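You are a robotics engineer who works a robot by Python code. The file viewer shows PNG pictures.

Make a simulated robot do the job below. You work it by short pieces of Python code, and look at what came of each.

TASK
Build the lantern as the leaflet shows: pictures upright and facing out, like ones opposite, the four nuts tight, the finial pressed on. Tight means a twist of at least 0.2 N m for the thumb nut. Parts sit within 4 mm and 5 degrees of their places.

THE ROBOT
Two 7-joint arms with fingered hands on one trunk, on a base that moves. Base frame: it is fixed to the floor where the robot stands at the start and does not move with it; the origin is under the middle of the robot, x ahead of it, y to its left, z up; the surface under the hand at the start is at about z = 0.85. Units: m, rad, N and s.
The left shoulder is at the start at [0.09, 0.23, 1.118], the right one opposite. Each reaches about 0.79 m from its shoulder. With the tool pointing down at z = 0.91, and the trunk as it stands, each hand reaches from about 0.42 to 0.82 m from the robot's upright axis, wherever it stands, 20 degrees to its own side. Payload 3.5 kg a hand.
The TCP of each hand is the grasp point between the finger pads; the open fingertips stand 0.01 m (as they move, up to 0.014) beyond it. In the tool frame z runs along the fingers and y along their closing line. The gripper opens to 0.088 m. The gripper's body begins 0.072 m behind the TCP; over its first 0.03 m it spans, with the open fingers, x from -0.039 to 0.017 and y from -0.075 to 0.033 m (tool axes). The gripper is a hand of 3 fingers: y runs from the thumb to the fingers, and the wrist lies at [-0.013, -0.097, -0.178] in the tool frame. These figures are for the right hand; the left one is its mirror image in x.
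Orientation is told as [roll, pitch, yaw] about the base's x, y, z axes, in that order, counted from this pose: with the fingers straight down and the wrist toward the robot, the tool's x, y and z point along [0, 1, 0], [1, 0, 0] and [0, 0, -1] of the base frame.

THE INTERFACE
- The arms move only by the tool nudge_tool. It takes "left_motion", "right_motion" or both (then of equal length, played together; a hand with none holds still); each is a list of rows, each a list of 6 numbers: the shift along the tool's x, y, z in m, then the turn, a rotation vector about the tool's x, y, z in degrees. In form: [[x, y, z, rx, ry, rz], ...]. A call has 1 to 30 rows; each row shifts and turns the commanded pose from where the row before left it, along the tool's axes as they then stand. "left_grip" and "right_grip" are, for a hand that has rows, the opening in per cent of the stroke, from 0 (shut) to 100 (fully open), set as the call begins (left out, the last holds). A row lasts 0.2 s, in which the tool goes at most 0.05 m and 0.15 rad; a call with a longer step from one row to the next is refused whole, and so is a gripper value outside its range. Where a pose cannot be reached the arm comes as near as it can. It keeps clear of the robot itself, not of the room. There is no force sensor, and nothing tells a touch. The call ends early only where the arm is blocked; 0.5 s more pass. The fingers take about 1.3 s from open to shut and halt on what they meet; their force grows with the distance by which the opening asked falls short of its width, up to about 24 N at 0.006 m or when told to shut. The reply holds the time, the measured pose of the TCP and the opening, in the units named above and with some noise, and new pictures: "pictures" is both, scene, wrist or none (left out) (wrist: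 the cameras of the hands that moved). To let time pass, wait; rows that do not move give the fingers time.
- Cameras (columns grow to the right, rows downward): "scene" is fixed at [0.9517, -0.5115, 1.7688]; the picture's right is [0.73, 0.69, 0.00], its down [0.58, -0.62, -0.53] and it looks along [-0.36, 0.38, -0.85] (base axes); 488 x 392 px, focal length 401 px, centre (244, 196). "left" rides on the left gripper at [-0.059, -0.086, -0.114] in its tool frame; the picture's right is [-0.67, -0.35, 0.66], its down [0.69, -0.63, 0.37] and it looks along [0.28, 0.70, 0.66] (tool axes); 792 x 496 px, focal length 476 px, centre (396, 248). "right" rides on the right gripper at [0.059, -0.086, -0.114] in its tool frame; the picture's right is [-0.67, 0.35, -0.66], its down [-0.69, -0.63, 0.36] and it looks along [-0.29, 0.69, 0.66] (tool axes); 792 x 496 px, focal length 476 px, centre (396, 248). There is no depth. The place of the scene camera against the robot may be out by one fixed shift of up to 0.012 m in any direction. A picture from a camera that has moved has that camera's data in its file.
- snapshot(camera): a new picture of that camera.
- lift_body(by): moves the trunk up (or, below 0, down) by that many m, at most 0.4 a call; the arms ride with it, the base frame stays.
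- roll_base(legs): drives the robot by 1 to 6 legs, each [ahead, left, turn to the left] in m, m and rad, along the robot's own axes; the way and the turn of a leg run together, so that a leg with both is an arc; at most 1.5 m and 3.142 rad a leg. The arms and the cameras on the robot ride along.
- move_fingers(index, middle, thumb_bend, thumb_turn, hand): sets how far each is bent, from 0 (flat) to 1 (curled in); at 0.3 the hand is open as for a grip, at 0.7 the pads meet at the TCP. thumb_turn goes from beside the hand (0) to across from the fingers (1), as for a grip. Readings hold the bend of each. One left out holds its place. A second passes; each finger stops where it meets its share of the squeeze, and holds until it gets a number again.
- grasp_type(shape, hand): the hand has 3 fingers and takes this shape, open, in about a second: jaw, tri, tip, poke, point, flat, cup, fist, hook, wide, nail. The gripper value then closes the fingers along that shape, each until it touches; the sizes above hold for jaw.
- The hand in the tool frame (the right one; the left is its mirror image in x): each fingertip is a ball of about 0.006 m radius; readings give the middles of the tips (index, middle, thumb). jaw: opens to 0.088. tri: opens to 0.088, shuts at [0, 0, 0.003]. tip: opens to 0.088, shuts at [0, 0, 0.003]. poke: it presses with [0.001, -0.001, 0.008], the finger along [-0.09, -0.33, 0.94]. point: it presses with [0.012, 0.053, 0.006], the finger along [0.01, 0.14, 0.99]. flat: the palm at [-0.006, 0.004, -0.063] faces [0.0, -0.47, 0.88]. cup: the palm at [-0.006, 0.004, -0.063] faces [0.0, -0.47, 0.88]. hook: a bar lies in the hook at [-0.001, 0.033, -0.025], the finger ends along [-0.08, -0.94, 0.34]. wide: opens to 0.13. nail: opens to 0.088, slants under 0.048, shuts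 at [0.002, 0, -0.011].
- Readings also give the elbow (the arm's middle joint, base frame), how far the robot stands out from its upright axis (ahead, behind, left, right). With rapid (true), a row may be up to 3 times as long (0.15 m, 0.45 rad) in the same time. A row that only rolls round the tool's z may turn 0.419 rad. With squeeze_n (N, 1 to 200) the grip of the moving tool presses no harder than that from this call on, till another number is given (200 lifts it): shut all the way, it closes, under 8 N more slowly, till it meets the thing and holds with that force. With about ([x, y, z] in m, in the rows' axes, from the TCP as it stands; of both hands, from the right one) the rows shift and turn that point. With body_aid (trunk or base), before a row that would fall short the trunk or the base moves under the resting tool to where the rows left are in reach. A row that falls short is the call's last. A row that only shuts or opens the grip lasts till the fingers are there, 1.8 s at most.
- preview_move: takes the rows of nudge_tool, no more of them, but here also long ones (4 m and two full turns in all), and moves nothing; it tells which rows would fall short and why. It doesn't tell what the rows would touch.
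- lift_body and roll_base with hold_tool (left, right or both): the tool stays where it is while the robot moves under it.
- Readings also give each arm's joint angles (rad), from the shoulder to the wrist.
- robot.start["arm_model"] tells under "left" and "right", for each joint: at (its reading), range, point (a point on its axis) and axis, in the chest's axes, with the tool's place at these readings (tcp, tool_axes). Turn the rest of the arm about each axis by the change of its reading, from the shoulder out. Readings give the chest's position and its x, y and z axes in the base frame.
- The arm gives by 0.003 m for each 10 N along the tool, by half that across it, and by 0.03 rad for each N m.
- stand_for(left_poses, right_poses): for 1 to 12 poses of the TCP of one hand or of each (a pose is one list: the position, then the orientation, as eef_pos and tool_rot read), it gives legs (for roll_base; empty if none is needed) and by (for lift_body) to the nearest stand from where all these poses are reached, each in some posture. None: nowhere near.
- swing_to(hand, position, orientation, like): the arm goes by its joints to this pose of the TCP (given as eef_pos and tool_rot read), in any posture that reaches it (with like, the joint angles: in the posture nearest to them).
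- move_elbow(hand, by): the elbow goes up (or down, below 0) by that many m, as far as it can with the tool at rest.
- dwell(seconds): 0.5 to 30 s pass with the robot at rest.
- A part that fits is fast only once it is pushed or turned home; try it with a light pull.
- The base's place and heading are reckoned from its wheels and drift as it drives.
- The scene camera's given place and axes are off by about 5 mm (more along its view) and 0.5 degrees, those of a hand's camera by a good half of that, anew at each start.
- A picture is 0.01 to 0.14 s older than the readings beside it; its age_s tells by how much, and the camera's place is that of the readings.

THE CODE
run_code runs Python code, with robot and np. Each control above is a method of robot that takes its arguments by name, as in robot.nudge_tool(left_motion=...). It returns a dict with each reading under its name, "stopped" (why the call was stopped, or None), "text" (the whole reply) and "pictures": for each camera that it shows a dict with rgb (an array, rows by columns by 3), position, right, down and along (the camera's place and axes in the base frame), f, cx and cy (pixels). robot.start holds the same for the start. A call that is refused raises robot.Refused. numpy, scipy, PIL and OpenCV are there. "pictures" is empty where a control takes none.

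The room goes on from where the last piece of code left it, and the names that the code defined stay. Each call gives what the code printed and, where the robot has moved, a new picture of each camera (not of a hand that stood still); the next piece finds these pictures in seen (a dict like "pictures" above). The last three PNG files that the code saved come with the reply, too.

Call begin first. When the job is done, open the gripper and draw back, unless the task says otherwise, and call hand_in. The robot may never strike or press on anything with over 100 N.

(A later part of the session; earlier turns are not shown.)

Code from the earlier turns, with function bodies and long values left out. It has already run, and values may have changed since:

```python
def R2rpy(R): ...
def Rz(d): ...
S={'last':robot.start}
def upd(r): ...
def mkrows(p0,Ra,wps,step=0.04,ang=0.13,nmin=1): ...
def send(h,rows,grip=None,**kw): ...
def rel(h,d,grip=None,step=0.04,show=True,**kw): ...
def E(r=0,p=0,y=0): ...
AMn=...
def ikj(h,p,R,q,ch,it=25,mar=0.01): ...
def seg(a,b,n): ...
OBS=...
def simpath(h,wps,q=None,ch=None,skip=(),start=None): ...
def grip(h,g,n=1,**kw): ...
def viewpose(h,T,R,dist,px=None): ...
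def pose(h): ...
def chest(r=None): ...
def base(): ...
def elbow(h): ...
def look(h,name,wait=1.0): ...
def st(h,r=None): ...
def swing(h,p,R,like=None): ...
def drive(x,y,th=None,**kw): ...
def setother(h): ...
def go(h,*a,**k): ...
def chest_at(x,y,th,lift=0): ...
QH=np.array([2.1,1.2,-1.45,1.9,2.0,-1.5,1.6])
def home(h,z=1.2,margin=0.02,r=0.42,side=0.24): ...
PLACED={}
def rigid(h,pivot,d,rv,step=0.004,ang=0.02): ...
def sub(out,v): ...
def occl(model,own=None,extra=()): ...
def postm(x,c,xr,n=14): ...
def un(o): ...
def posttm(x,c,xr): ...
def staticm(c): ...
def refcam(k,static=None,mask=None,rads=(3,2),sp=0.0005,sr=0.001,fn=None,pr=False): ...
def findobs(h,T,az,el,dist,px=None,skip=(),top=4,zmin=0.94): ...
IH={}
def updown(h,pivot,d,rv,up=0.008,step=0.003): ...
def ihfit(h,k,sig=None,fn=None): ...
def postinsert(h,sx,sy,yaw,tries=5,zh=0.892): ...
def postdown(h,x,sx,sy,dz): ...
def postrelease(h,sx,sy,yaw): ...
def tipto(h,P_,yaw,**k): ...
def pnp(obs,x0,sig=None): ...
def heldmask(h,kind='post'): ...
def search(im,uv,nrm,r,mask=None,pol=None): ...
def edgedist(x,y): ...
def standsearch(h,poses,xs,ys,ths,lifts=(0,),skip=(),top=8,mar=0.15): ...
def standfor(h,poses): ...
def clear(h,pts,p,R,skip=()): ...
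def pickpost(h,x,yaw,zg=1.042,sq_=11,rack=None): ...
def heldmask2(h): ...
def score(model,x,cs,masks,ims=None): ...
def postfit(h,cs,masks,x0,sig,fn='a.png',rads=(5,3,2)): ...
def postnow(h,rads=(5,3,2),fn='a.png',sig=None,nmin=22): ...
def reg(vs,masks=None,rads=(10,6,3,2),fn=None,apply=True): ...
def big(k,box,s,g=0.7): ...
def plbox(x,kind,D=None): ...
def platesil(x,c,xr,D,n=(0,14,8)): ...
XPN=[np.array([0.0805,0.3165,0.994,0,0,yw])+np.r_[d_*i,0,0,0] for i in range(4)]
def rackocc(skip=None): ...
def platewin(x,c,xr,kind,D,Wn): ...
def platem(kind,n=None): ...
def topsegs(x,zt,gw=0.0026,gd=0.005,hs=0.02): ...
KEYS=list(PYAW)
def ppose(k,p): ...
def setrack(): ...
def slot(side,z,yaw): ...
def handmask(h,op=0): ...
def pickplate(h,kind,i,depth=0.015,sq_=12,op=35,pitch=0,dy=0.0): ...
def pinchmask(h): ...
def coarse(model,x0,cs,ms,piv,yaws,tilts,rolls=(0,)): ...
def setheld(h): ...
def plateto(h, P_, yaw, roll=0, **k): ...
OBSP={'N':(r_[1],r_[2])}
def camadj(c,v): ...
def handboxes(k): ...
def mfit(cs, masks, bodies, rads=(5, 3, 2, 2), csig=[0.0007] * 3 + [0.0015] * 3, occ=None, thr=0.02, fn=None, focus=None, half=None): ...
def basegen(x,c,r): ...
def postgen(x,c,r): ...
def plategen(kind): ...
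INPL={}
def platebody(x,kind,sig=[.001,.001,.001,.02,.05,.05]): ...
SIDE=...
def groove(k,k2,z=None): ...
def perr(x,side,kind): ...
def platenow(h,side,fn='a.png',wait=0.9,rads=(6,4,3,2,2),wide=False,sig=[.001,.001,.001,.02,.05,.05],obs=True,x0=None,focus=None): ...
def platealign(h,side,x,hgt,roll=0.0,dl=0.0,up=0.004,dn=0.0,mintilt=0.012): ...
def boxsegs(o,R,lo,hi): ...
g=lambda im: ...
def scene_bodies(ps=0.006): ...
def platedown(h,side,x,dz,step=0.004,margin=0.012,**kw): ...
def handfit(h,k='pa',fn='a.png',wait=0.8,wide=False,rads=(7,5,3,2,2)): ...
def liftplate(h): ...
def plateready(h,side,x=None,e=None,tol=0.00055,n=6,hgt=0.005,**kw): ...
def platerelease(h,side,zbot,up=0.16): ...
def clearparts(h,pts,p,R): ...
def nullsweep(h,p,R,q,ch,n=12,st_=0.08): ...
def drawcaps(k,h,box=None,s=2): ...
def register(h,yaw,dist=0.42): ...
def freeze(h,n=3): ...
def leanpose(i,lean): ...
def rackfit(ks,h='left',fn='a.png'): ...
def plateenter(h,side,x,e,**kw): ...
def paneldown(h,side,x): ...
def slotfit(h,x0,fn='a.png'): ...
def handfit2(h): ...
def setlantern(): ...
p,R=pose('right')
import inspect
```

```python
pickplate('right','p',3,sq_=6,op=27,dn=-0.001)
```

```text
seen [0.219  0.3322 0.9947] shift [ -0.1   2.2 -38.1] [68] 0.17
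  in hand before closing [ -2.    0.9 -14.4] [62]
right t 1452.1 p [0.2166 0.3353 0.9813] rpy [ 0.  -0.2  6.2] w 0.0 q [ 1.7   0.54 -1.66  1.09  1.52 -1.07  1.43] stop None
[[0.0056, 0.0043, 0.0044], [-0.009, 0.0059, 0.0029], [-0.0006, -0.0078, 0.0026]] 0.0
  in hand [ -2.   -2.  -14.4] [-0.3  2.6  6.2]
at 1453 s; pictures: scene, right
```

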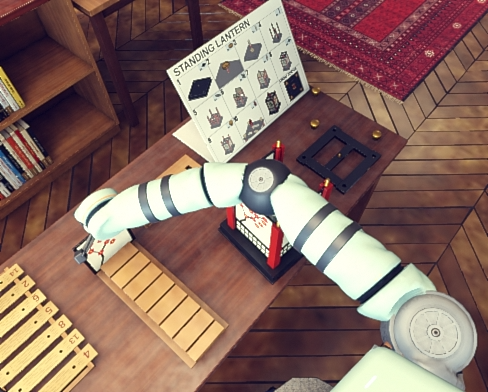

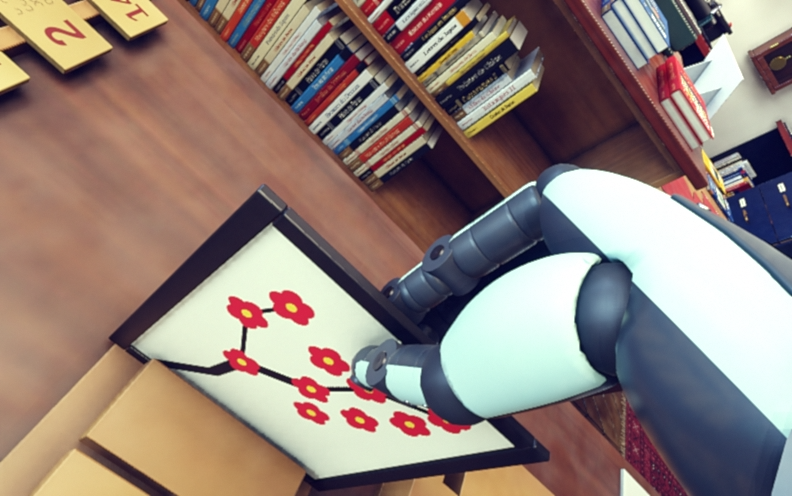

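```python
rel('right',[0,0,0.024],step=0.004)
rel('right',[0,0,0.10],step=0.012)
upd(robot.move_fingers(index=0.73,middle=0.73,thumb_bend=0.73,hand='right'))
x=handfit2('right');setheld('right');print(IH['right'])
```

```text
right t 1454.5 p [0.2169 0.3328 1.0046] rpy [ 0.1 -0.3  6.2] w 0.0 q [ 1.73  0.57 -1.64  1.12  1.56 -1.11  1.42] stop None
   moved mm [ 0.2 -2.5 23.3]
right t 1456.7 p [0.2173 0.332  1.1057] rpy [ 0.1 -0.2  6.2] w 0.0 q [ 1.87  0.61 -1.58  1.08  1.76 -1.28  1.33] stop None
   moved mm [  0.3  -0.8 101.1]
1.4103982844749 [-9. -8. -3.]
  in hand [  0.4  -4.2 -14.8] rot [-5.6 -6.9 -3.4] [71] 0.22 [[0.0063, 0.0056, 0.0044], [-0.0089, 0.0029, 0.0006], [0.0008, -0.0093, 0.004]]
(array([ 0.0004, -0.0042, -0.0148]), array([[-0.1602,  0.9807,  0.1119],
       [ 0.9795,  0.1719, -0.1048],
       [-0.122 ,  0.0928, -0.9882]]))
at 1458 s; pictures: scene, right, a.png
```

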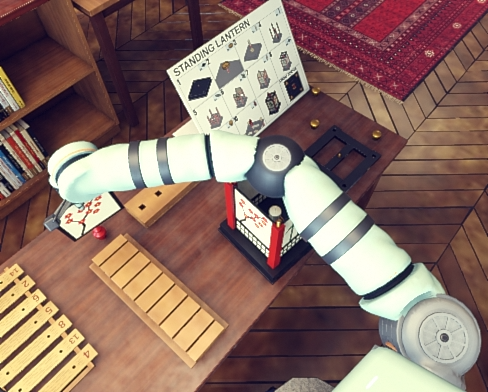

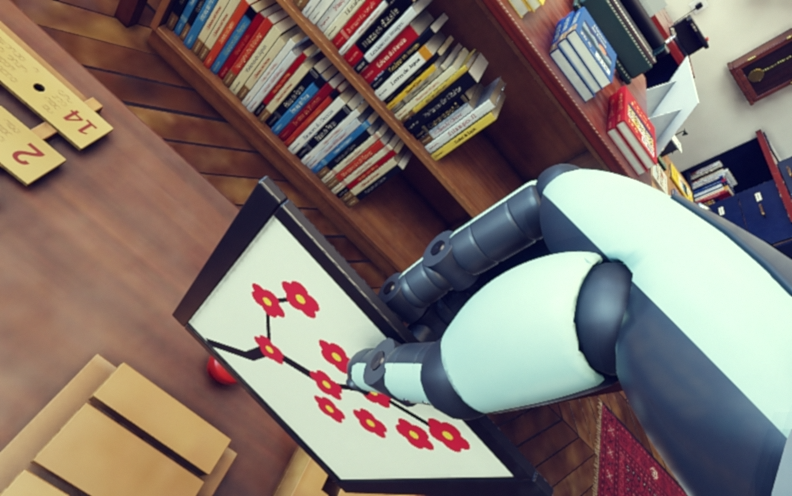

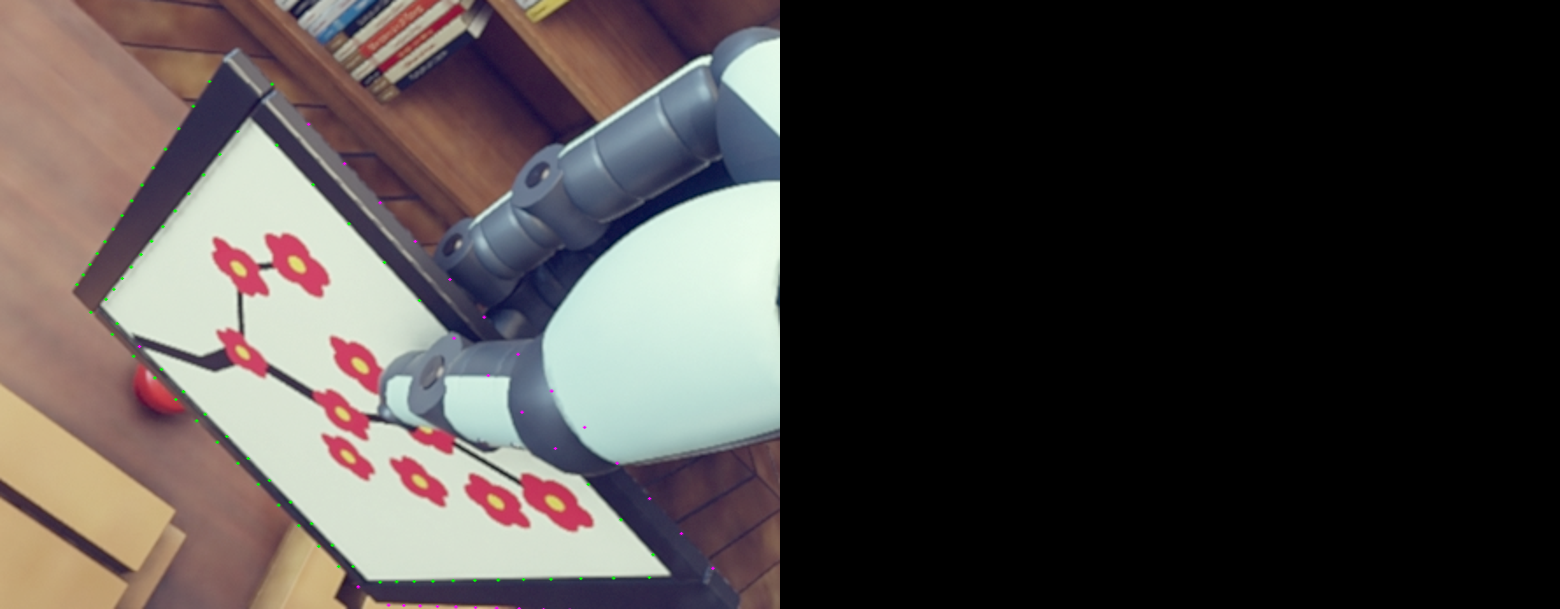

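```python
p,R=pose('right')
go('right',[0.2,0.32,1.27],R,step=0.02,skip=('panels',))
go('right',[0.02,0.22,1.30],R,step=0.02)
print(elbow('right'),elbow('left'))
```

```text
right t 1461.4 p [0.2009 0.3231 1.2706] rpy [ 0.1 -0.2  6.2] w 0.0012 q [ 2.12  0.61 -1.48  0.85  2.06 -1.6   1.19] stop None
   err mm [0.9 3.1 0.6] deg [0. 0. 0.] clear (0.179, 'upper', 'lantern')
right t 1465.6 p [0.0173 0.2168 1.2999] rpy [ 0.2 -0.3  6.3] w 0.0013 q [ 2.35  1.26 -1.52  1.85  2.27 -1.75  1.64] stop None
   err mm [-2.7 -3.2 -0.1] deg [ 0.1 -0.1  0.1] clear (0.122, 'held', 'lantern')
[-0.1935 -0.0615  1.4085] [-0.3007  0.7995  1.3617]
at 1466 s; pictures: scene, right
```

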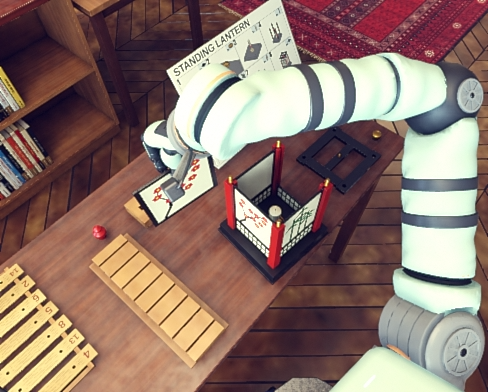

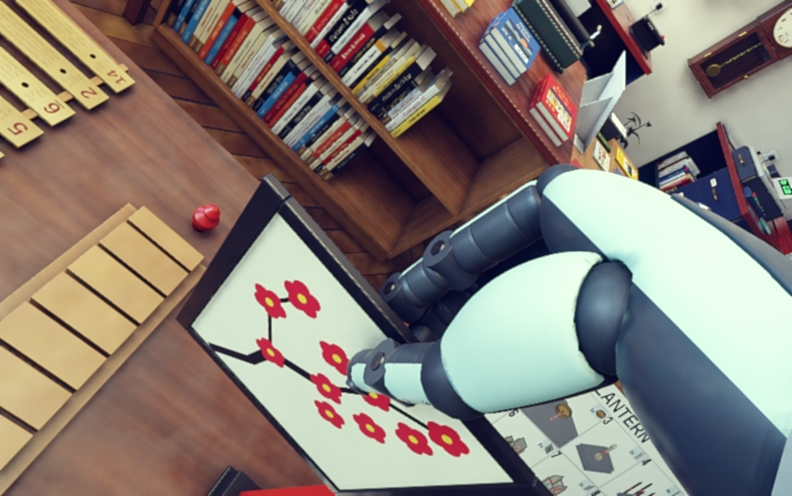

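```python
drive(-0.50,-0.02,7)
print(pose('right')[0],pose('left')[0])
register('left',-35)
```

```text
base [-0.5113 -0.0217] 7.2 [0.496, 0.248, 0.52, 0.48] None epoch 13
[-0.0366 -0.1239  1.2999] [-0.0894  0.2346  1.2512]
fit [-0.0028  0.003   0.0006  0.004 ] sd [0.07 0.07 0.17 0.48] n [167] med res 0.25
[-0.5086 -0.0225  0.1217]
at 1472 s; pictures: scene, right, left, b.png
```

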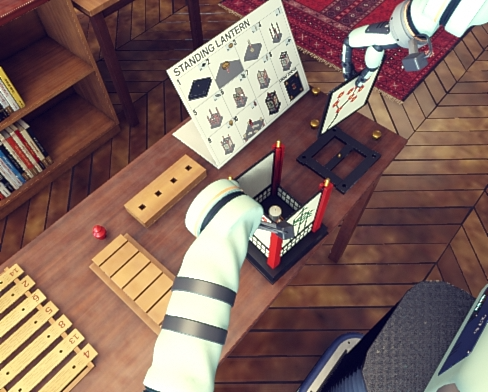

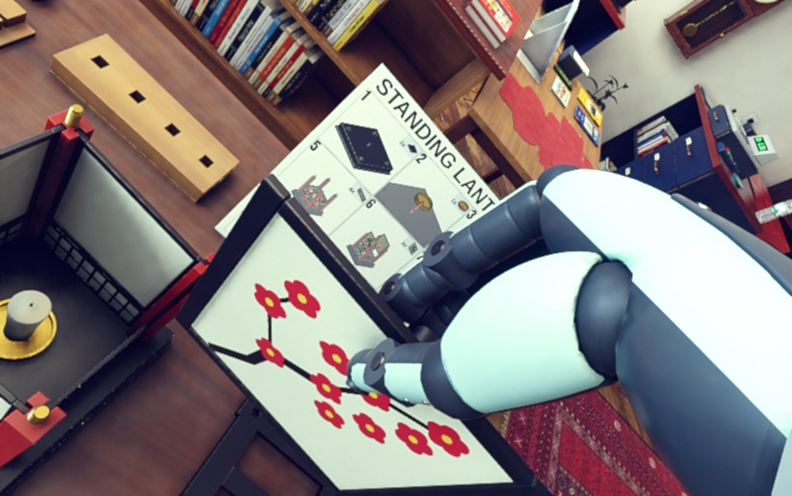

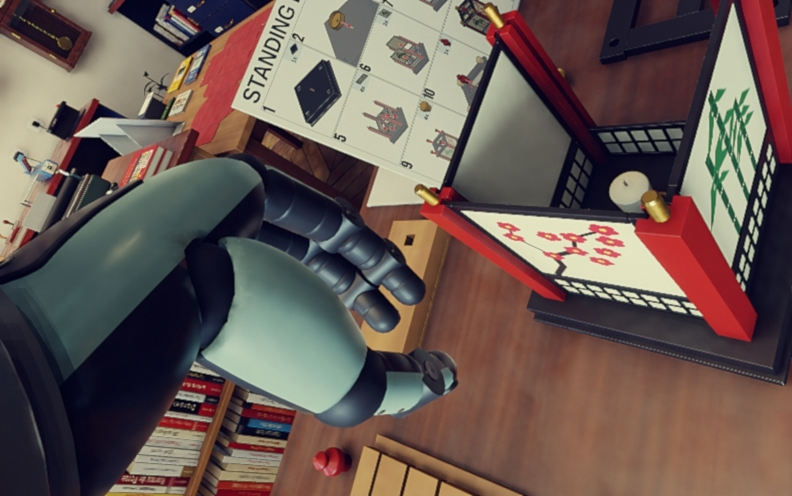

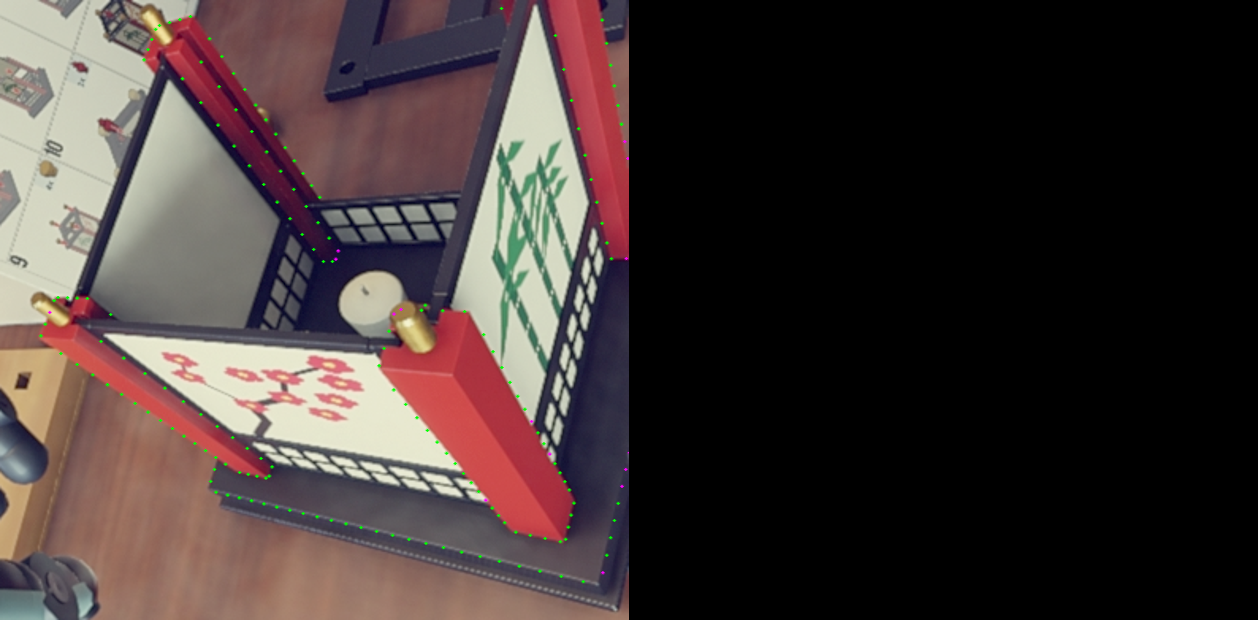

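```python
print(OBSP.keys(),OBSP.get('R'))
p,R=pose('left');go('left',p+[-0.03,0.06,0.0],R,show=False)
plateto('right',[0,-0.09,1.16],90,step=0.02,ang=0.06,margin=0.012)
plateto('right',[0,-0.07,1.125],90,step=0.01,ang=0.06,margin=0.012)
print(elbow('right'))
res=findobs('left',[0,-0.07,1.08],128,33,0.33,px=(640,170))
```

```text
dict_keys(['N', 'L', 'Fl', 'R', 'F2']) (array([-0.0578,  0.1005,  1.1677]), array([[ 0.5267,  0.8002,  0.2868],
       [ 0.847 , -0.4655, -0.2567],
       [-0.0719,  0.3781, -0.923 ]]))
Traceback (most recent call last):
  File "code208", line 3, in <module>
    plateto('right',[0,-0.09,1.16],90,step=0.02,ang=0.06,margin=0.012)
    ~~~~~~~^^^^^^^^^^^^^^^^^^^^^^^^^^^^^^^^^^^^^^^^^^^^^^^^^^^^^^^^^^^
  File "code136", line 6, in plateto
    o,Ri=IH[h];Rp=Rz(yaw)@Rx(roll);Rt=Rp@Ri.T;t=o-Ri[:,2]*DIM[S['kind']][2];return go(h,np.array(P_)-Rt@t,Rt,**k)
                                                                                   ~~^^^^^^^^^^^^^^^^^^^^^^^^^^^^
  File "code56", line 21, in go
    setother(h);return _go(h,*a,**k)
                       ~~~^^^^^^^^^^
  File "code18", line 72, in go
    if 'every row is in reach' not in r['text']: raise Unsafe(r['text'].split('\n')[0])
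                                                 ^^^^^^^^^^^^^^^^^^^^^^^^^^^^^^^^^^^^^^
Unsafe: right hand would fall short: row 1 (row 1: joint 5 at its end (1 is at the shoulder); short by 0.002 m and 0.087 rad; another posture of the arm reaches the last pose; with body_aid the robot looks for a place from which the rows are in reach)
at 1473 s; pictures: scene, left
```

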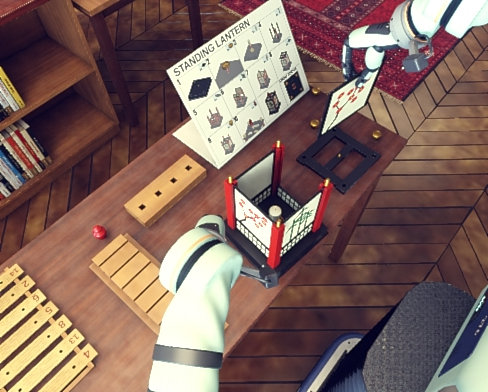

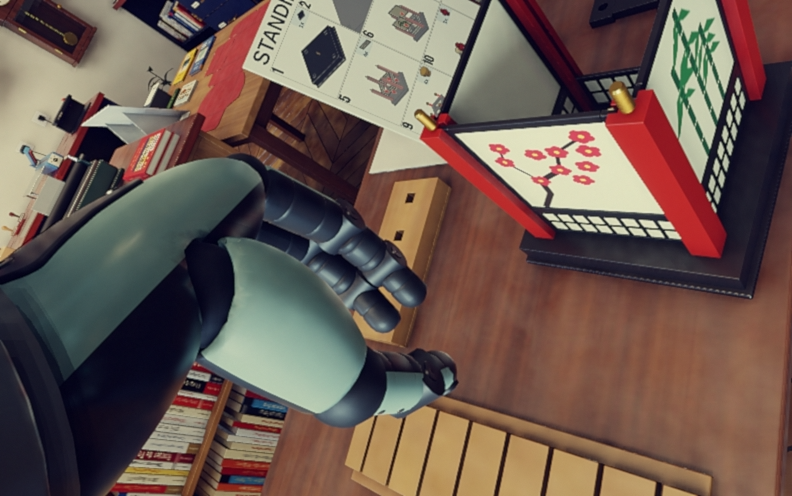

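```python
print(np.round(S['last']['right_joint angles'],2),elbow('right'),chest())
for j in robot.start['arm_model']['right']['joints'] if 'joints' in robot.start['arm_model']['right'] else []: print(j['range'])
print(robot.start['arm_model']['right'].keys())
```

```text
[ 2.35  1.26 -1.52  1.85  2.27 -1.75  1.64] [-0.2449 -0.4073  1.4051] (array([-0.5046, -0.0219,  1.1927]), array([[ 0.9882, -0.1208,  0.0941],
       [ 0.1201,  0.9927,  0.0125],
       [-0.0949, -0.0011,  0.9955]]))
dict_keys(['at', 'range', 'point', 'axis', 'slides', 'tcp', 'tool_axes'])
at 1473 s; pictures: none, as the robot has not moved
```

```python
print(AMn['right']['rg'])
upd(robot.move_elbow(hand='right',by=-0.15));st('right');print(elbow('right'))
plateto('right',[0,-0.09,1.16],90,step=0.02,ang=0.06,margin=0.012)
plateto('right',[0,-0.07,1.125],90,step=0.01,ang=0.06,margin=0.012)
print(elbow('right'))
res=findobs('left',[0,-0.07,1.08],128,33,0.33,px=(640,170))
```

```text
[[-1.1519  2.9671]
 [-0.4014  2.5656]
 [-2.5656  2.5656]
 [ 0.0349  2.5133]
 [-2.8623  2.8623]
 [-2.8623  2.8623]
 [-3.002   3.002 ]]
right t 1474.7 p [-0.0335 -0.1265  1.2994] rpy [ 0.3 -0.2  6.3] w 0.0013 q [ 1.71  0.98 -0.57  1.83  2.54 -2.76  2.28] stop None
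[-0.1514 -0.3692  1.2958]
Traceback (most recent call last):
  File "code210", line 3, in <module>
    plateto('right',[0,-0.09,1.16],90,step=0.02,ang=0.06,margin=0.012)
    ~~~~~~~^^^^^^^^^^^^^^^^^^^^^^^^^^^^^^^^^^^^^^^^^^^^^^^^^^^^^^^^^^^
  File "code136", line 6, in plateto
    o,Ri=IH[h];Rp=Rz(yaw)@Rx(roll);Rt=Rp@Ri.T;t=o-Ri[:,2]*DIM[S['kind']][2];return go(h,np.array(P_)-Rt@t,Rt,**k)
                                                                                   ~~^^^^^^^^^^^^^^^^^^^^^^^^^^^^
  File "code56", line 21, in go
    setother(h);return _go(h,*a,**k)
                       ~~~^^^^^^^^^^
  File "code18", line 72, in go
    if 'every row is in reach' not in r['text']: raise Unsafe(r['text'].split('\n')[0])
                                                 ^^^^^^^^^^^^^^^^^^^^^^^^^^^^^^^^^^^^^^
Unsafe: right hand would fall short: row 1 (row 1: joint 5 at its end (1 is at the shoulder); short by 0.003 m and 0.087 rad; another posture of the arm reaches the last pose; with body_aid the robot looks for a place from which the rows are in reach)
at 1475 s; pictures: scene
```

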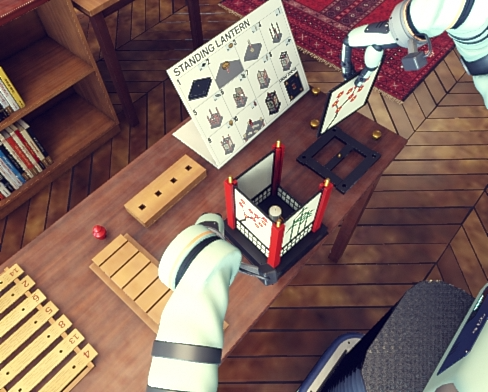

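```python
h='right';o,Ri=IH[h];Rt=Rz(90)@Ri.T;t=o-Ri[:,2]*0.138;pt=np.array([0,-0.07,1.125])-Rt@t
print(pt,np.degrees(R2rpy(Rt)))
rng=np.random.default_rng(0);rg=AMn[h]['rg'];sol=[]
for i in range(150):
    q0=rg[:,0]+(rg[:,1]-rg[:,0])*rng.random(7)
    q,e,pts=ikj(h,pt,Rt,q0,chest(),80,0.1)
    if e<0.001: sol.append((q,pts))
sol.sort(key=lambda a:(a[0][5]>0,a[0][2]))
for q,pts in sol: print(q.round(2),np.round(pts[3],2))
print(AMn[h].keys(),AMn[h])
```

```text
[-0.0017 -0.0677  1.2479] [ 6.4581  6.0162 99.9557]
[ 2.51  0.74 -2.46  1.15 -2.53 -1.67 -0.79] [-0.22 -0.26  1.44]
[ 2.5   0.75 -2.43  1.15 -2.55 -1.67 -0.78] [-0.21 -0.26  1.44]
[ 2.5   0.75 -2.43  1.15 -2.55 -1.67 -0.78] [-0.21 -0.26  1.44]
[ 2.42  0.82 -2.24  1.16 -2.73 -1.67 -0.67] [-0.2  -0.28  1.43]
[ 2.42  0.83 -2.22  1.16 -2.74 -1.67 -0.66] [-0.2  -0.29  1.42]
[ 2.41  0.83 -2.22  1.16 -2.74 -1.67 -0.66] [-0.2  -0.29  1.42]
[ 2.41  0.83 -2.22  1.16 -2.74 -1.67 -0.66] [-0.2  -0.29  1.42]
[ 2.41  0.83 -2.21  1.16 -2.75 -1.67 -0.66] [-0.2  -0.29  1.42]
[ 2.41  0.83 -2.21  1.16 -2.75 -1.67 -0.66] [-0.2  -0.29  1.42]
[ 2.41  0.83 -2.21  1.16 -2.75 -1.67 -0.66] [-0.2  -0.29  1.42]
[ 2.41  0.83 -2.21  1.16 -2.75 -1.67 -0.66] [-0.2  -0.29  1.42]
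[ 2.41  0.83 -2.21  1.16 -2.75 -1.67 -0.66] [-0.2  -0.29  1.42]
[ 2.41  0.83 -2.21  1.16 -2.75 -1.67 -0.65] [-0.2  -0.29  1.42]
[ 2.41  0.83 -2.21  1.16 -2.75 -1.67 -0.65] [-0.2  -0.29  1.42]
[ 2.41  0.83 -2.21  1.16 -2.75 -1.67 -0.65] [-0.2  -0.29  1.42]
[ 2.41  0.83 -2.21  1.16 -2.75 -1.67 -0.65] [-0.2  -0.29  1.42]
[ 2.41  0.83 -2.2   1.16 -2.76 -1.68 -0.65] [-0.2  -0.29  1.42]
[ 2.46 -0.07  2.32  1.15 -0.44 -2.75 -0.69] [-0.23 -0.07  1.38]
[ 2.46 -0.07  2.32  1.15 -0.45 -2.75 -0.69] [-0.23 -0.07  1.38]
[ 2.46 -0.07  2.33  1.15 -0.46 -2.75 -0.7 ] [-0.23 -0.07  1.38]
[ 2.51 -0.01  2.46  1.15 -0.74 -2.54 -0.86] [-0.24 -0.08  1.39]
[ 2.51 -0.01  2.47  1.15 -0.74 -2.54 -0.86] [-0.24 -0.08  1.39]
[ 2.51 -0.01  2.47  1.15 -0.75 -2.54 -0.86] [-0.24 -0.08  1.39]
[ 2.5   0.75 -2.45  1.15 -0.41  1.67  1.34] [-0.22 -0.26  1.44]
[ 2.5   0.75 -2.44  1.15 -0.42  1.67  1.35] [-0.21 -0.26  1.44]
[ 2.45  0.8  -2.29  1.15 -0.55  1.67  1.43] [-0.21 -0.28  1.43]
[ 2.41  0.83 -2.19  1.16 -0.63  1.68  1.48] [-0.2  -0.29  1.42]
[ 2.3   0.89 -1.96  1.16 -0.83  1.71  1.58] [-0.19 -0.3   1.4 ]
[ 2.3   0.89 -1.96  1.16 -0.83  1.71  1.58] [-0.19 -0.3   1.4 ]
[ 2.23  0.91 -1.83  1.16 -0.94  1.74  1.63] [-0.18 -0.31  1.39]
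[ 2.16  0.92 -1.7   1.16 -1.06  1.78  1.67] [-0.17 -0.32  1.38]
[ 2.09  0.92 -1.55  1.16 -1.18  1.83  1.71] [-0.17 -0.32  1.36]
[ 1.95  0.91 -1.28  1.16 -1.42  1.94  1.75] [-0.15 -0.32  1.34]
[ 1.86  0.87 -1.1   1.16 -1.6   2.04  1.75] [-0.14 -0.32  1.31]
[ 1.82  0.85 -1.    1.16 -1.7   2.1   1.75] [-0.14 -0.32  1.3 ]
[ 1.82  0.85 -1.    1.16 -1.7   2.11  1.75] [-0.14 -0.32  1.3 ]
[ 1.81  0.85 -0.99  1.16 -1.71  2.11  1.75] [-0.14 -0.32  1.3 ]
[ 1.75  0.8  -0.83  1.15 -1.9   2.23  1.72] [-0.13 -0.31  1.28]
[ 1.73  0.78 -0.79  1.15 -1.95  2.26  1.71] [-0.13 -0.31  1.28]
[ 1.73  0.78 -0.79  1.15 -1.95  2.26  1.71] [-0.13 -0.31  1.28]
[ 1.71  0.77 -0.75  1.15 -2.    2.3   1.69] [-0.13 -0.31  1.28]
[ 1.67  0.72 -0.62  1.15 -2.18  2.42  1.64] [-0.12 -0.3   1.26]
[ 1.66  0.7  -0.58  1.15 -2.25  2.46  1.61] [-0.12 -0.29  1.26]
[ 1.63  0.66 -0.5   1.15 -2.39  2.56  1.55] [-0.12 -0.29  1.25]
[ 1.6   0.59 -0.38  1.14 -2.65  2.74  1.4 ] [-0.12 -0.27  1.24]
[ 1.6   0.59 -0.37  1.14 -2.67  2.76  1.39] [-0.12 -0.27  1.24]
[ 2.46 -0.07  2.32  1.15  0.3   2.76  0.05] [-0.23 -0.07  1.38]
[ 2.46 -0.07  2.32  1.15  0.3   2.76  0.05] [-0.23 -0.07  1.38]
[ 2.46 -0.07  2.32  1.15  0.3   2.76  0.05] [-0.23 -0.07  1.38]
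[ 2.46 -0.07  2.32  1.15  0.3   2.76  0.05] [-0.23 -0.07  1.38]
[ 2.46 -0.07  2.32  1.15  0.3   2.76  0.05] [-0.23 -0.07  1.38]
[ 2.46 -0.07  2.32  1.15  0.3   2.76  0.05] [-0.23 -0.07  1.38]
[ 2.46 -0.07  2.32  1.15  0.3   2.76  0.05] [-0.23 -0.07  1.38]
[ 2.46 -0.07  2.32  1.15  0.3   2.76  0.05] [-0.23 -0.07  1.38]
[ 2.46 -0.07  2.32  1.15  0.3   2.76  0.05] [-0.23 -0.07  1.38]
[ 2.46 -0.07  2.32  1.15  0.3   2.76  0.05] [-0.23 -0.07  1.38]
[ 2.46 -0.07  2.32  1.15  0.3   2.76  0.05] [-0.23 -0.07  1.38]
[ 2.46 -0.07  2.32  1.15  0.3   2.76  0.05] [-0.23 -0.07  1.38]
[ 2.46 -0.07  2.32  1.15  0.3   2.76  0.05] [-0.23 -0.07  1.38]
[ 2.46 -0.07  2.32  1.15  0.3   2.76  0.06] [-0.23 -0.07  1.38]
[ 2.46 -0.06  2.34  1.15  0.31  2.73  0.08] [-0.23 -0.07  1.38]
[ 2.5  -0.02  2.44  1.15  0.36  2.57  0.22] [-0.23 -0.08  1.39]
[ 2.51 -0.01  2.47  1.15  0.37  2.54  0.25] [-0.24 -0.08  1.39]
dict_keys(['ax', 'pt', 'at', 'tcp', 'TA', 'rg']) {'ax': array([[-0.001 , -0.955 ,  0.2966],
       [-0.6661, -0.2206, -0.7125],
       [-0.3966, -0.7043,  0.5888],
       [-0.4654,  0.7071,  0.5324],
       [ 0.8604,  0.2201,  0.4597],
       [ 0.7207, -0.6898,  0.0695],
       [ 0.7558, -0.0014, -0.6548]]), 'pt': array([[ 0.0368, -0.1718,  0.0009],
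       [ 0.0516, -0.2372,  0.0074],
       [ 0.0157, -0.3008,  0.0605],
       [-0.045 , -0.4475,  0.2022],
       [ 0.0277, -0.4468,  0.2648],
       [ 0.1949, -0.404 ,  0.3542],
       [ 0.2365, -0.404 ,  0.3182]]), 'at': array([ 0.8393,  2.43  , -0.2272,  1.7984,  2.7089, -1.4387,  0.6503]), 'tcp': array([ 0.327 , -0.3916,  0.2006]), 'TA': array([[ 0.0009,  0.9778,  0.2096],
       [ 1.    , -0.0006, -0.0013],
       [-0.0011,  0.2096, -0.9778]]), 'rg': array([[-1.1519,  2.9671],
       [-0.4014,  2.5656],
       [-2.5656,  2.5656],
       [ 0.0349,  2.5133],
       [-2.8623,  2.8623],
       [-2.8623,  2.8623],
       [-3.002 ,  3.002 ]])}
at 1475 s; pictures: none, as the robot has not moved
```

```python
setother('right');OBS.pop('other')
p,R=pose('right')
for (x,y,th) in [(-0.5086,-0.0225,7),(-0.47,-0.02,7),(-0.5086,-0.0225,22),(-0.47,-0.1,22),(-0.47,0.05,7)]:
  for lf in (0.1,0.15,0.2):
    ch=chest_at(x,y,th,lf)
    q=np.array(S['last']['right_joint angles']);q,e,_=ikj('right',p,R,QH,ch,80,0.05)
    w=simpath('right',[(pt,Rt),(pt-[0,0,0.19],Rt)],q=q,ch=ch,skip=('lantern','candle'))
    w1=simpath('right',[(pt,Rt)],q=q,ch=ch,skip=('lantern','candle'))
    print(x,y,th,lf,round(e,3),w1[1],w1[2].round(2),w[0],w[1],w[2].round(2))
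```

```text
-0.5086 -0.0225 7 0.1 0.0 0.0001 [ 1.78  0.83 -0.96  1.14  2.85 -2.13  0.05] (0.194, 'held', 'leaflet') 0.0001 [ 1.35  0.82 -0.9   1.43  2.41 -1.78 -0.16]
-0.5086 -0.0225 7 0.15 0.0 0.0 [ 1.72  0.86 -1.15  1.21  2.8  -1.89 -0.16] (0.194, 'held', 'leaflet') 0.0 [ 1.35  0.82 -1.16  1.37  2.41 -1.53 -0.39]
-0.5086 -0.0225 7 0.2 0.0 0.0 [ 1.6   0.84 -1.19  1.25  2.71 -1.76 -0.27] (0.194, 'held', 'leaflet') 0.0 [ 1.26  0.75 -1.22  1.29  2.36 -1.44 -0.51]
-0.47 -0.02 7 0.1 0.0 0.0001 [ 1.77  0.93 -0.98  1.37  2.85 -2.01  0.1 ] (0.194, 'held', 'leaflet') 0.0001 [ 1.33  0.91 -0.94  1.63  2.4  -1.67 -0.11]
-0.47 -0.02 7 0.15 0.0 0.0 [ 1.71  0.97 -1.16  1.44  2.78 -1.78 -0.11] (0.194, 'held', 'leaflet') 0.0 [ 1.34  0.91 -1.19  1.59  2.37 -1.43 -0.32]
-0.47 -0.02 7 0.2 0.0 0.0 [ 1.6   0.95 -1.21  1.48  2.68 -1.65 -0.21] (0.194, 'held', 'leaflet') 0.0 [ 1.25  0.85 -1.26  1.51  2.31 -1.33 -0.44]
-0.5086 -0.0225 22 0.1 0.0 0.0013 [ 1.49  1.16 -0.63  1.47  2.85 -2.23  0.34] (0.194, 'held', 'leaflet') 0.0013 [ 0.94  1.06 -0.45  1.73  2.39 -1.93  0.08]
-0.5086 -0.0225 22 0.15 0.0 0.0 [ 1.77  1.34 -1.38  1.56  2.85 -1.67 -0.2 ] (0.194, 'held', 'leaflet') 0.0 [ 1.4   1.3  -1.42  1.7   2.49 -1.21 -0.48]
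-0.5086 -0.0225 22 0.2 0.0 0.0 [ 1.65  1.32 -1.42  1.6   2.76 -1.52 -0.31] (0.194, 'held', 'leaflet') 0.0 [ 1.29  1.21 -1.47  1.63  2.43 -1.11 -0.58]
-0.47 -0.1 22 0.1 0.0 0.0 [ 1.85  1.18 -1.17  1.56  2.81 -1.75  0.13] (0.194, 'held', 'leaflet') 0.0 [ 1.45  1.18 -1.19  1.82  2.37 -1.32 -0.07]
-0.47 -0.1 22 0.15 0.0 0.0 [ 1.72  1.17 -1.22  1.63  2.7  -1.6   0.02] (0.194, 'held', 'leaflet') 0.0 [ 1.35  1.12 -1.28  1.77  2.28 -1.2  -0.18]
-0.47 -0.1 22 0.2 0.0 0.0 [ 1.61  1.15 -1.27  1.67  2.6  -1.46 -0.07] (0.194, 'held', 'leaflet') 0.0 [ 1.25  1.05 -1.35  1.7   2.2  -1.1  -0.28]
-0.47 0.05 7 0.1 0.0 0.0302 [ 1.45  0.93 -0.47  1.43  2.85 -2.41  0.39] (0.194, 'held', 'leaflet') 0.0302 [ 1.11  0.98 -0.66  1.68  2.46 -1.92 -0.06]
-0.47 0.05 7 0.15 0.0 0.0001 [ 1.63  1.13 -1.09  1.5   2.85 -1.89 -0.14] (0.194, 'held', 'leaflet') 0.0001 [ 1.22  1.07 -1.09  1.64  2.43 -1.52 -0.4 ]
-0.47 0.05 7 0.2 0.0 0.0 [ 1.61  1.14 -1.3   1.54  2.79 -1.66 -0.35] (0.194, 'held', 'leaflet') 0.0 [ 1.25  1.03 -1.34  1.57  2.42 -1.3  -0.6 ]
at 1475 s; pictures: none, as the robot has not moved
```

```python
r=upd(robot.lift_body(by=0.1,hold_tool='both'));print(r['stopped'],chest());st('right');st('left');print(elbow('right'),elbow('left'))
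plateto('right',[0,-0.09,1.135],90,step=0.02,ang=0.06,margin=0.012)
plateto('right',[0,-0.07,1.125],90,step=0.01,ang=0.06,margin=0.012)
print(elbow('right'))
res=findobs('left',[0,-0.07,1.08],128,33,0.33,px=(640,170))
```

```text
None (array([-0.5248, -0.0245,  1.294 ]), array([[ 0.9924, -0.121 ,  0.0232],
       [ 0.1209,  0.9927,  0.0032],
       [-0.0234, -0.0004,  0.9997]]))
right t 1476.9 p [-0.0337 -0.126   1.2985] rpy [ 0.2 -0.1  6.3] w 0.0013 q [ 1.27  0.81 -0.44  2.    2.28 -2.8   2.27] stop None
left t 1476.9 p [-0.0707  0.2181  1.175 ] rpy [ -0.2   0.1 -35.1] w 0.0203 q [ 1.37  1.35 -1.19  2.02  1.85 -1.08  0.58] stop None
[-0.1611 -0.3671  1.2924] [-0.3584  0.479   1.3574]
right t 1485.4 p [-0.0015 -0.0864  1.2588] rpy [  6.4   5.8 100.1] w 0.0013 q [ 1.32  0.61 -0.43  1.26  2.59 -2.47  0.3 ] stop None
   err mm [0.2 1.3 0.9] deg [ 0.2 -0.1  0.1] clear (0.044, 'held', 'lantern')
right t 1486.5 p [-0.0012 -0.0694  1.2485] rpy [  6.6   6.6 100. ] w 0.0013 q [ 1.32  0.56 -0.44  1.25  2.53 -2.44  0.29] stop None
   err mm [ 0.5 -1.8  0.6] deg [-0.6  0.   0.1] clear (0.03, 'held', 'lantern')
[-0.1433 -0.2941  1.2774]
1.58 [-0.035  0.103  1.201] [ 10. -24. -51.] (640, 170) (0.113, 'palm', 'other') 0.074
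1.57 [-0.041  0.112  1.184] [ -4. -22. -38.] (640, 170) (0.131, 'palm', 'other') 0.083
1.54 [-0.051  0.119  1.167] [-16. -18. -25.] (640, 170) (0.141, 'palm', 'lantern') 0.072
1.49 [-0.065  0.121  1.151] [-27. -11. -14.] (640, 170) (0.13, 'palm', 'lantern') 0.061
at 1486 s; pictures: scene, right
```

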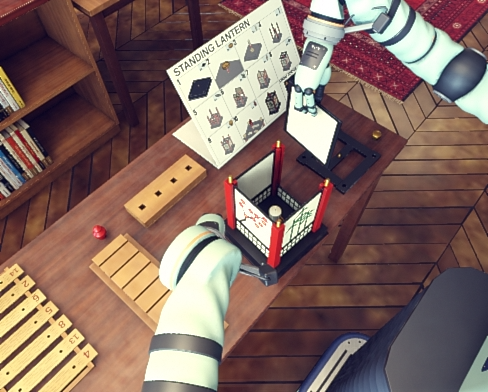

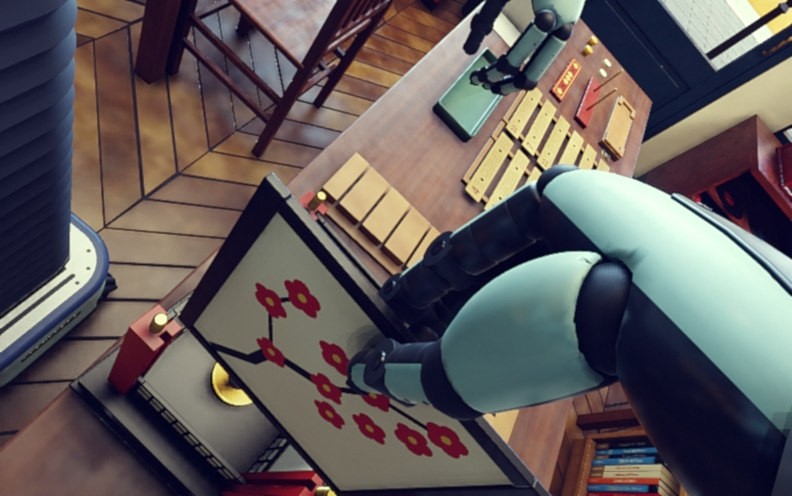

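```python
go('left',res[2][1],res[2][2])
OBSP['R']=(res[2][1],res[2][2])
x,e=platenow('right','R')
```

```text
left t 1487.7 p [-0.0532  0.1184  1.1666] rpy [-15.9 -18.  -25.4] w 0.0203 q [ 1.18  1.19 -1.09  2.12  1.26 -0.74  1.09] stop None
   err mm [-1.8 -0.3 -0.2] deg [ 0.4 -0.3  0. ] clear (0.141, 'palm', 'lantern')
  A [ 4.9  3.3 49.9] B [ 6.7  0.5 52.8] rot [-1.4 -1.3 87.3] n [73, 45] 0.28 ih [  0.8  -4.2 -14.7] tcp z 1.2488
at 1489 s; pictures: scene, left, a.png
```

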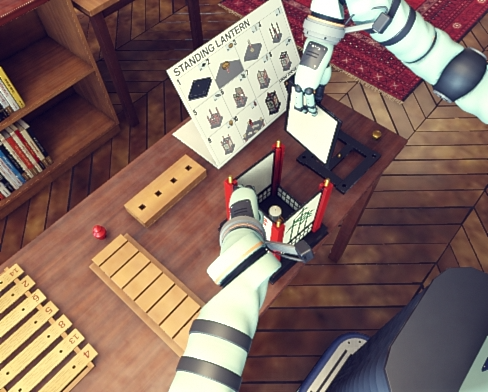

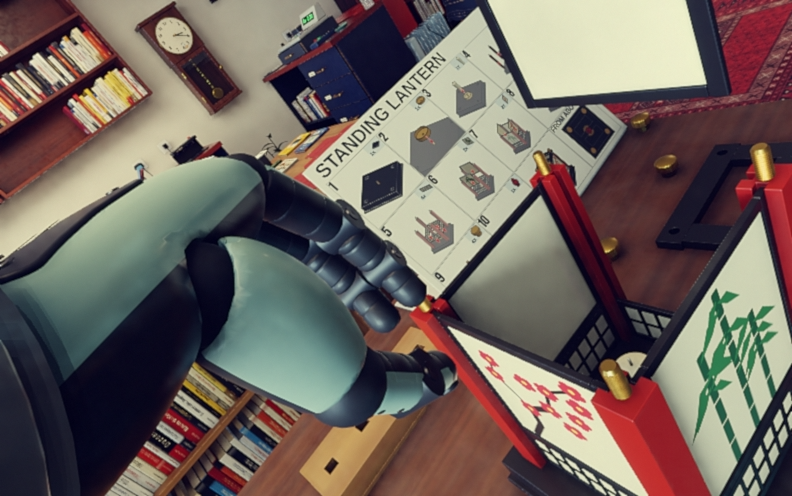

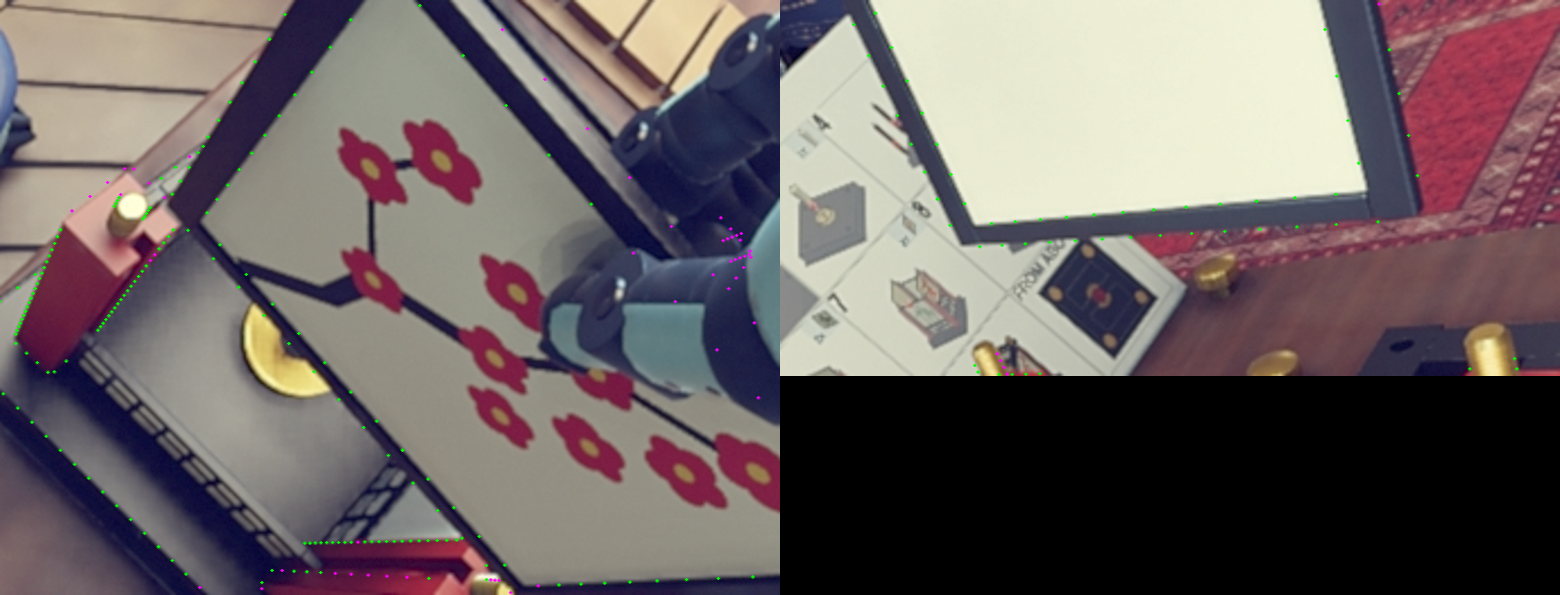

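```python
x,e,ok=plateready('right','R',x,e);print(ok)
```

```text
A [ 0.9  2.2 22.9] B [ 2.  -0.6 23.2] rot [-0.  -0.1 87.7] n [71, 55] 0.28 ih [  0.8  -4.1 -14.6] tcp z 1.2208
  A [-1.4  0.2  5.4] B [-1.7 -2.8  4.8] rot [ 0.2  0.3 88.2] n [72, 56] 0.29 ih [  0.8  -4.2 -14.8] tcp z 1.2023
  A [0.4 3.  5. ] B [-0.4 -0.4  5.6] rot [ 0.3 -0.3 88.3] n [69, 57] 0.3 ih [  0.8  -4.2 -14.7] tcp z 1.2031
True
at 1497 s; pictures: scene, right, a.png
```

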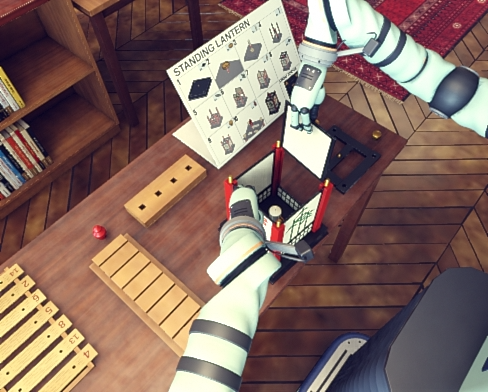

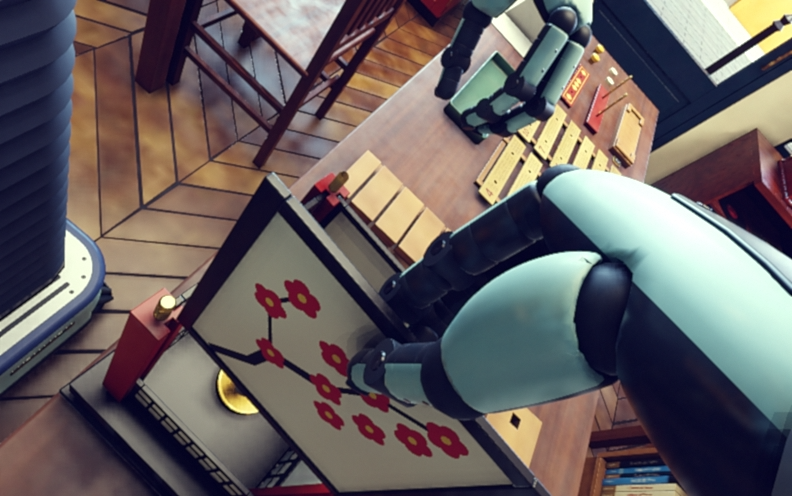

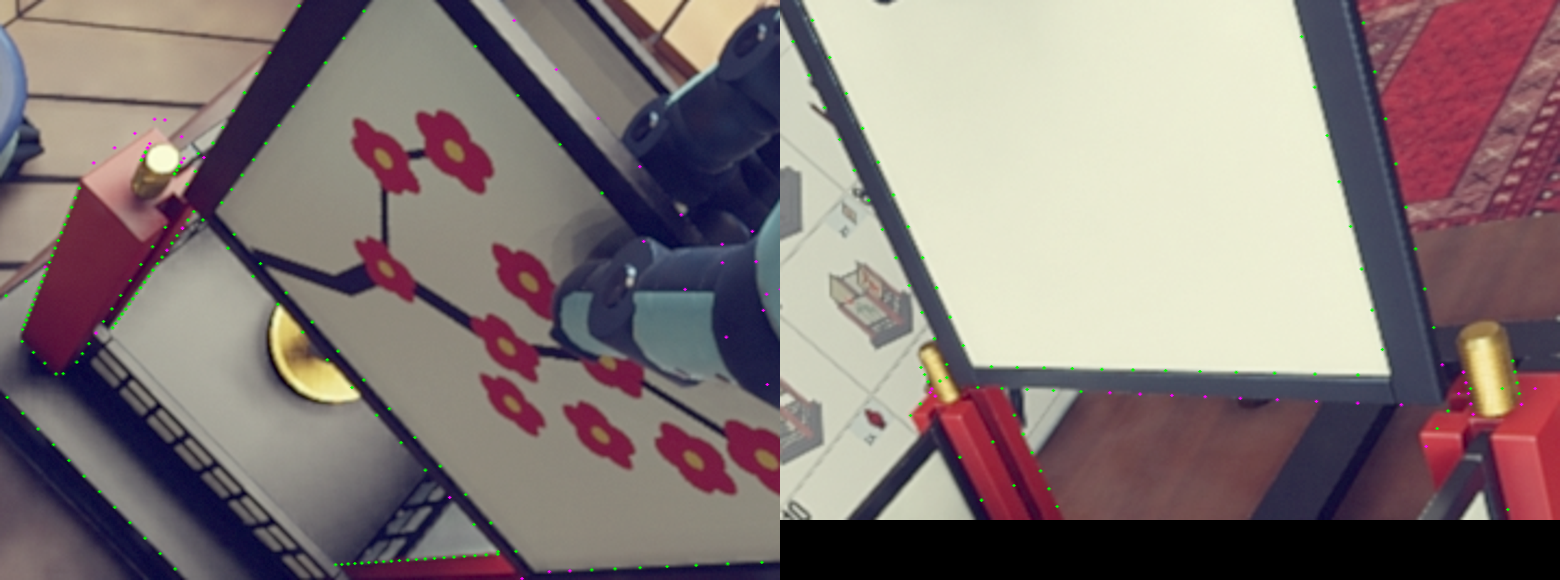

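```python
x,e,ok=plateenter('right','R',x,e);print(ok,{k:np.round(v,4) for k,v in PLACED.items()})
```

```text
A [ 0.3 -0.2  1.7] B [-0.5 -8.7 -6.2] rot [ 0.4  3.6 88.4] n [74, 60] 0.27 ih [ -0.7  -4.7 -15.7] tcp z 1.1941
NOT entered
False {(0.07, -0.07): array([ 0.0713, -0.0703,  1.0739,  0.0015,  0.0058,  0.0348]), (0.07, 0.07): array([0.0707, 0.0694, 1.0739, 0.0031, 0.0034, 1.5588]), (-0.07, -0.07): array([-0.0773, -0.0664,  1.0738, -0.0179, -0.0355, -1.5387]), (-0.07, 0.07): array([-0.0714,  0.0701,  1.0739,  0.0001, -0.0072,  3.158 ])}
at 1500 s; pictures: scene, right, a.png
```

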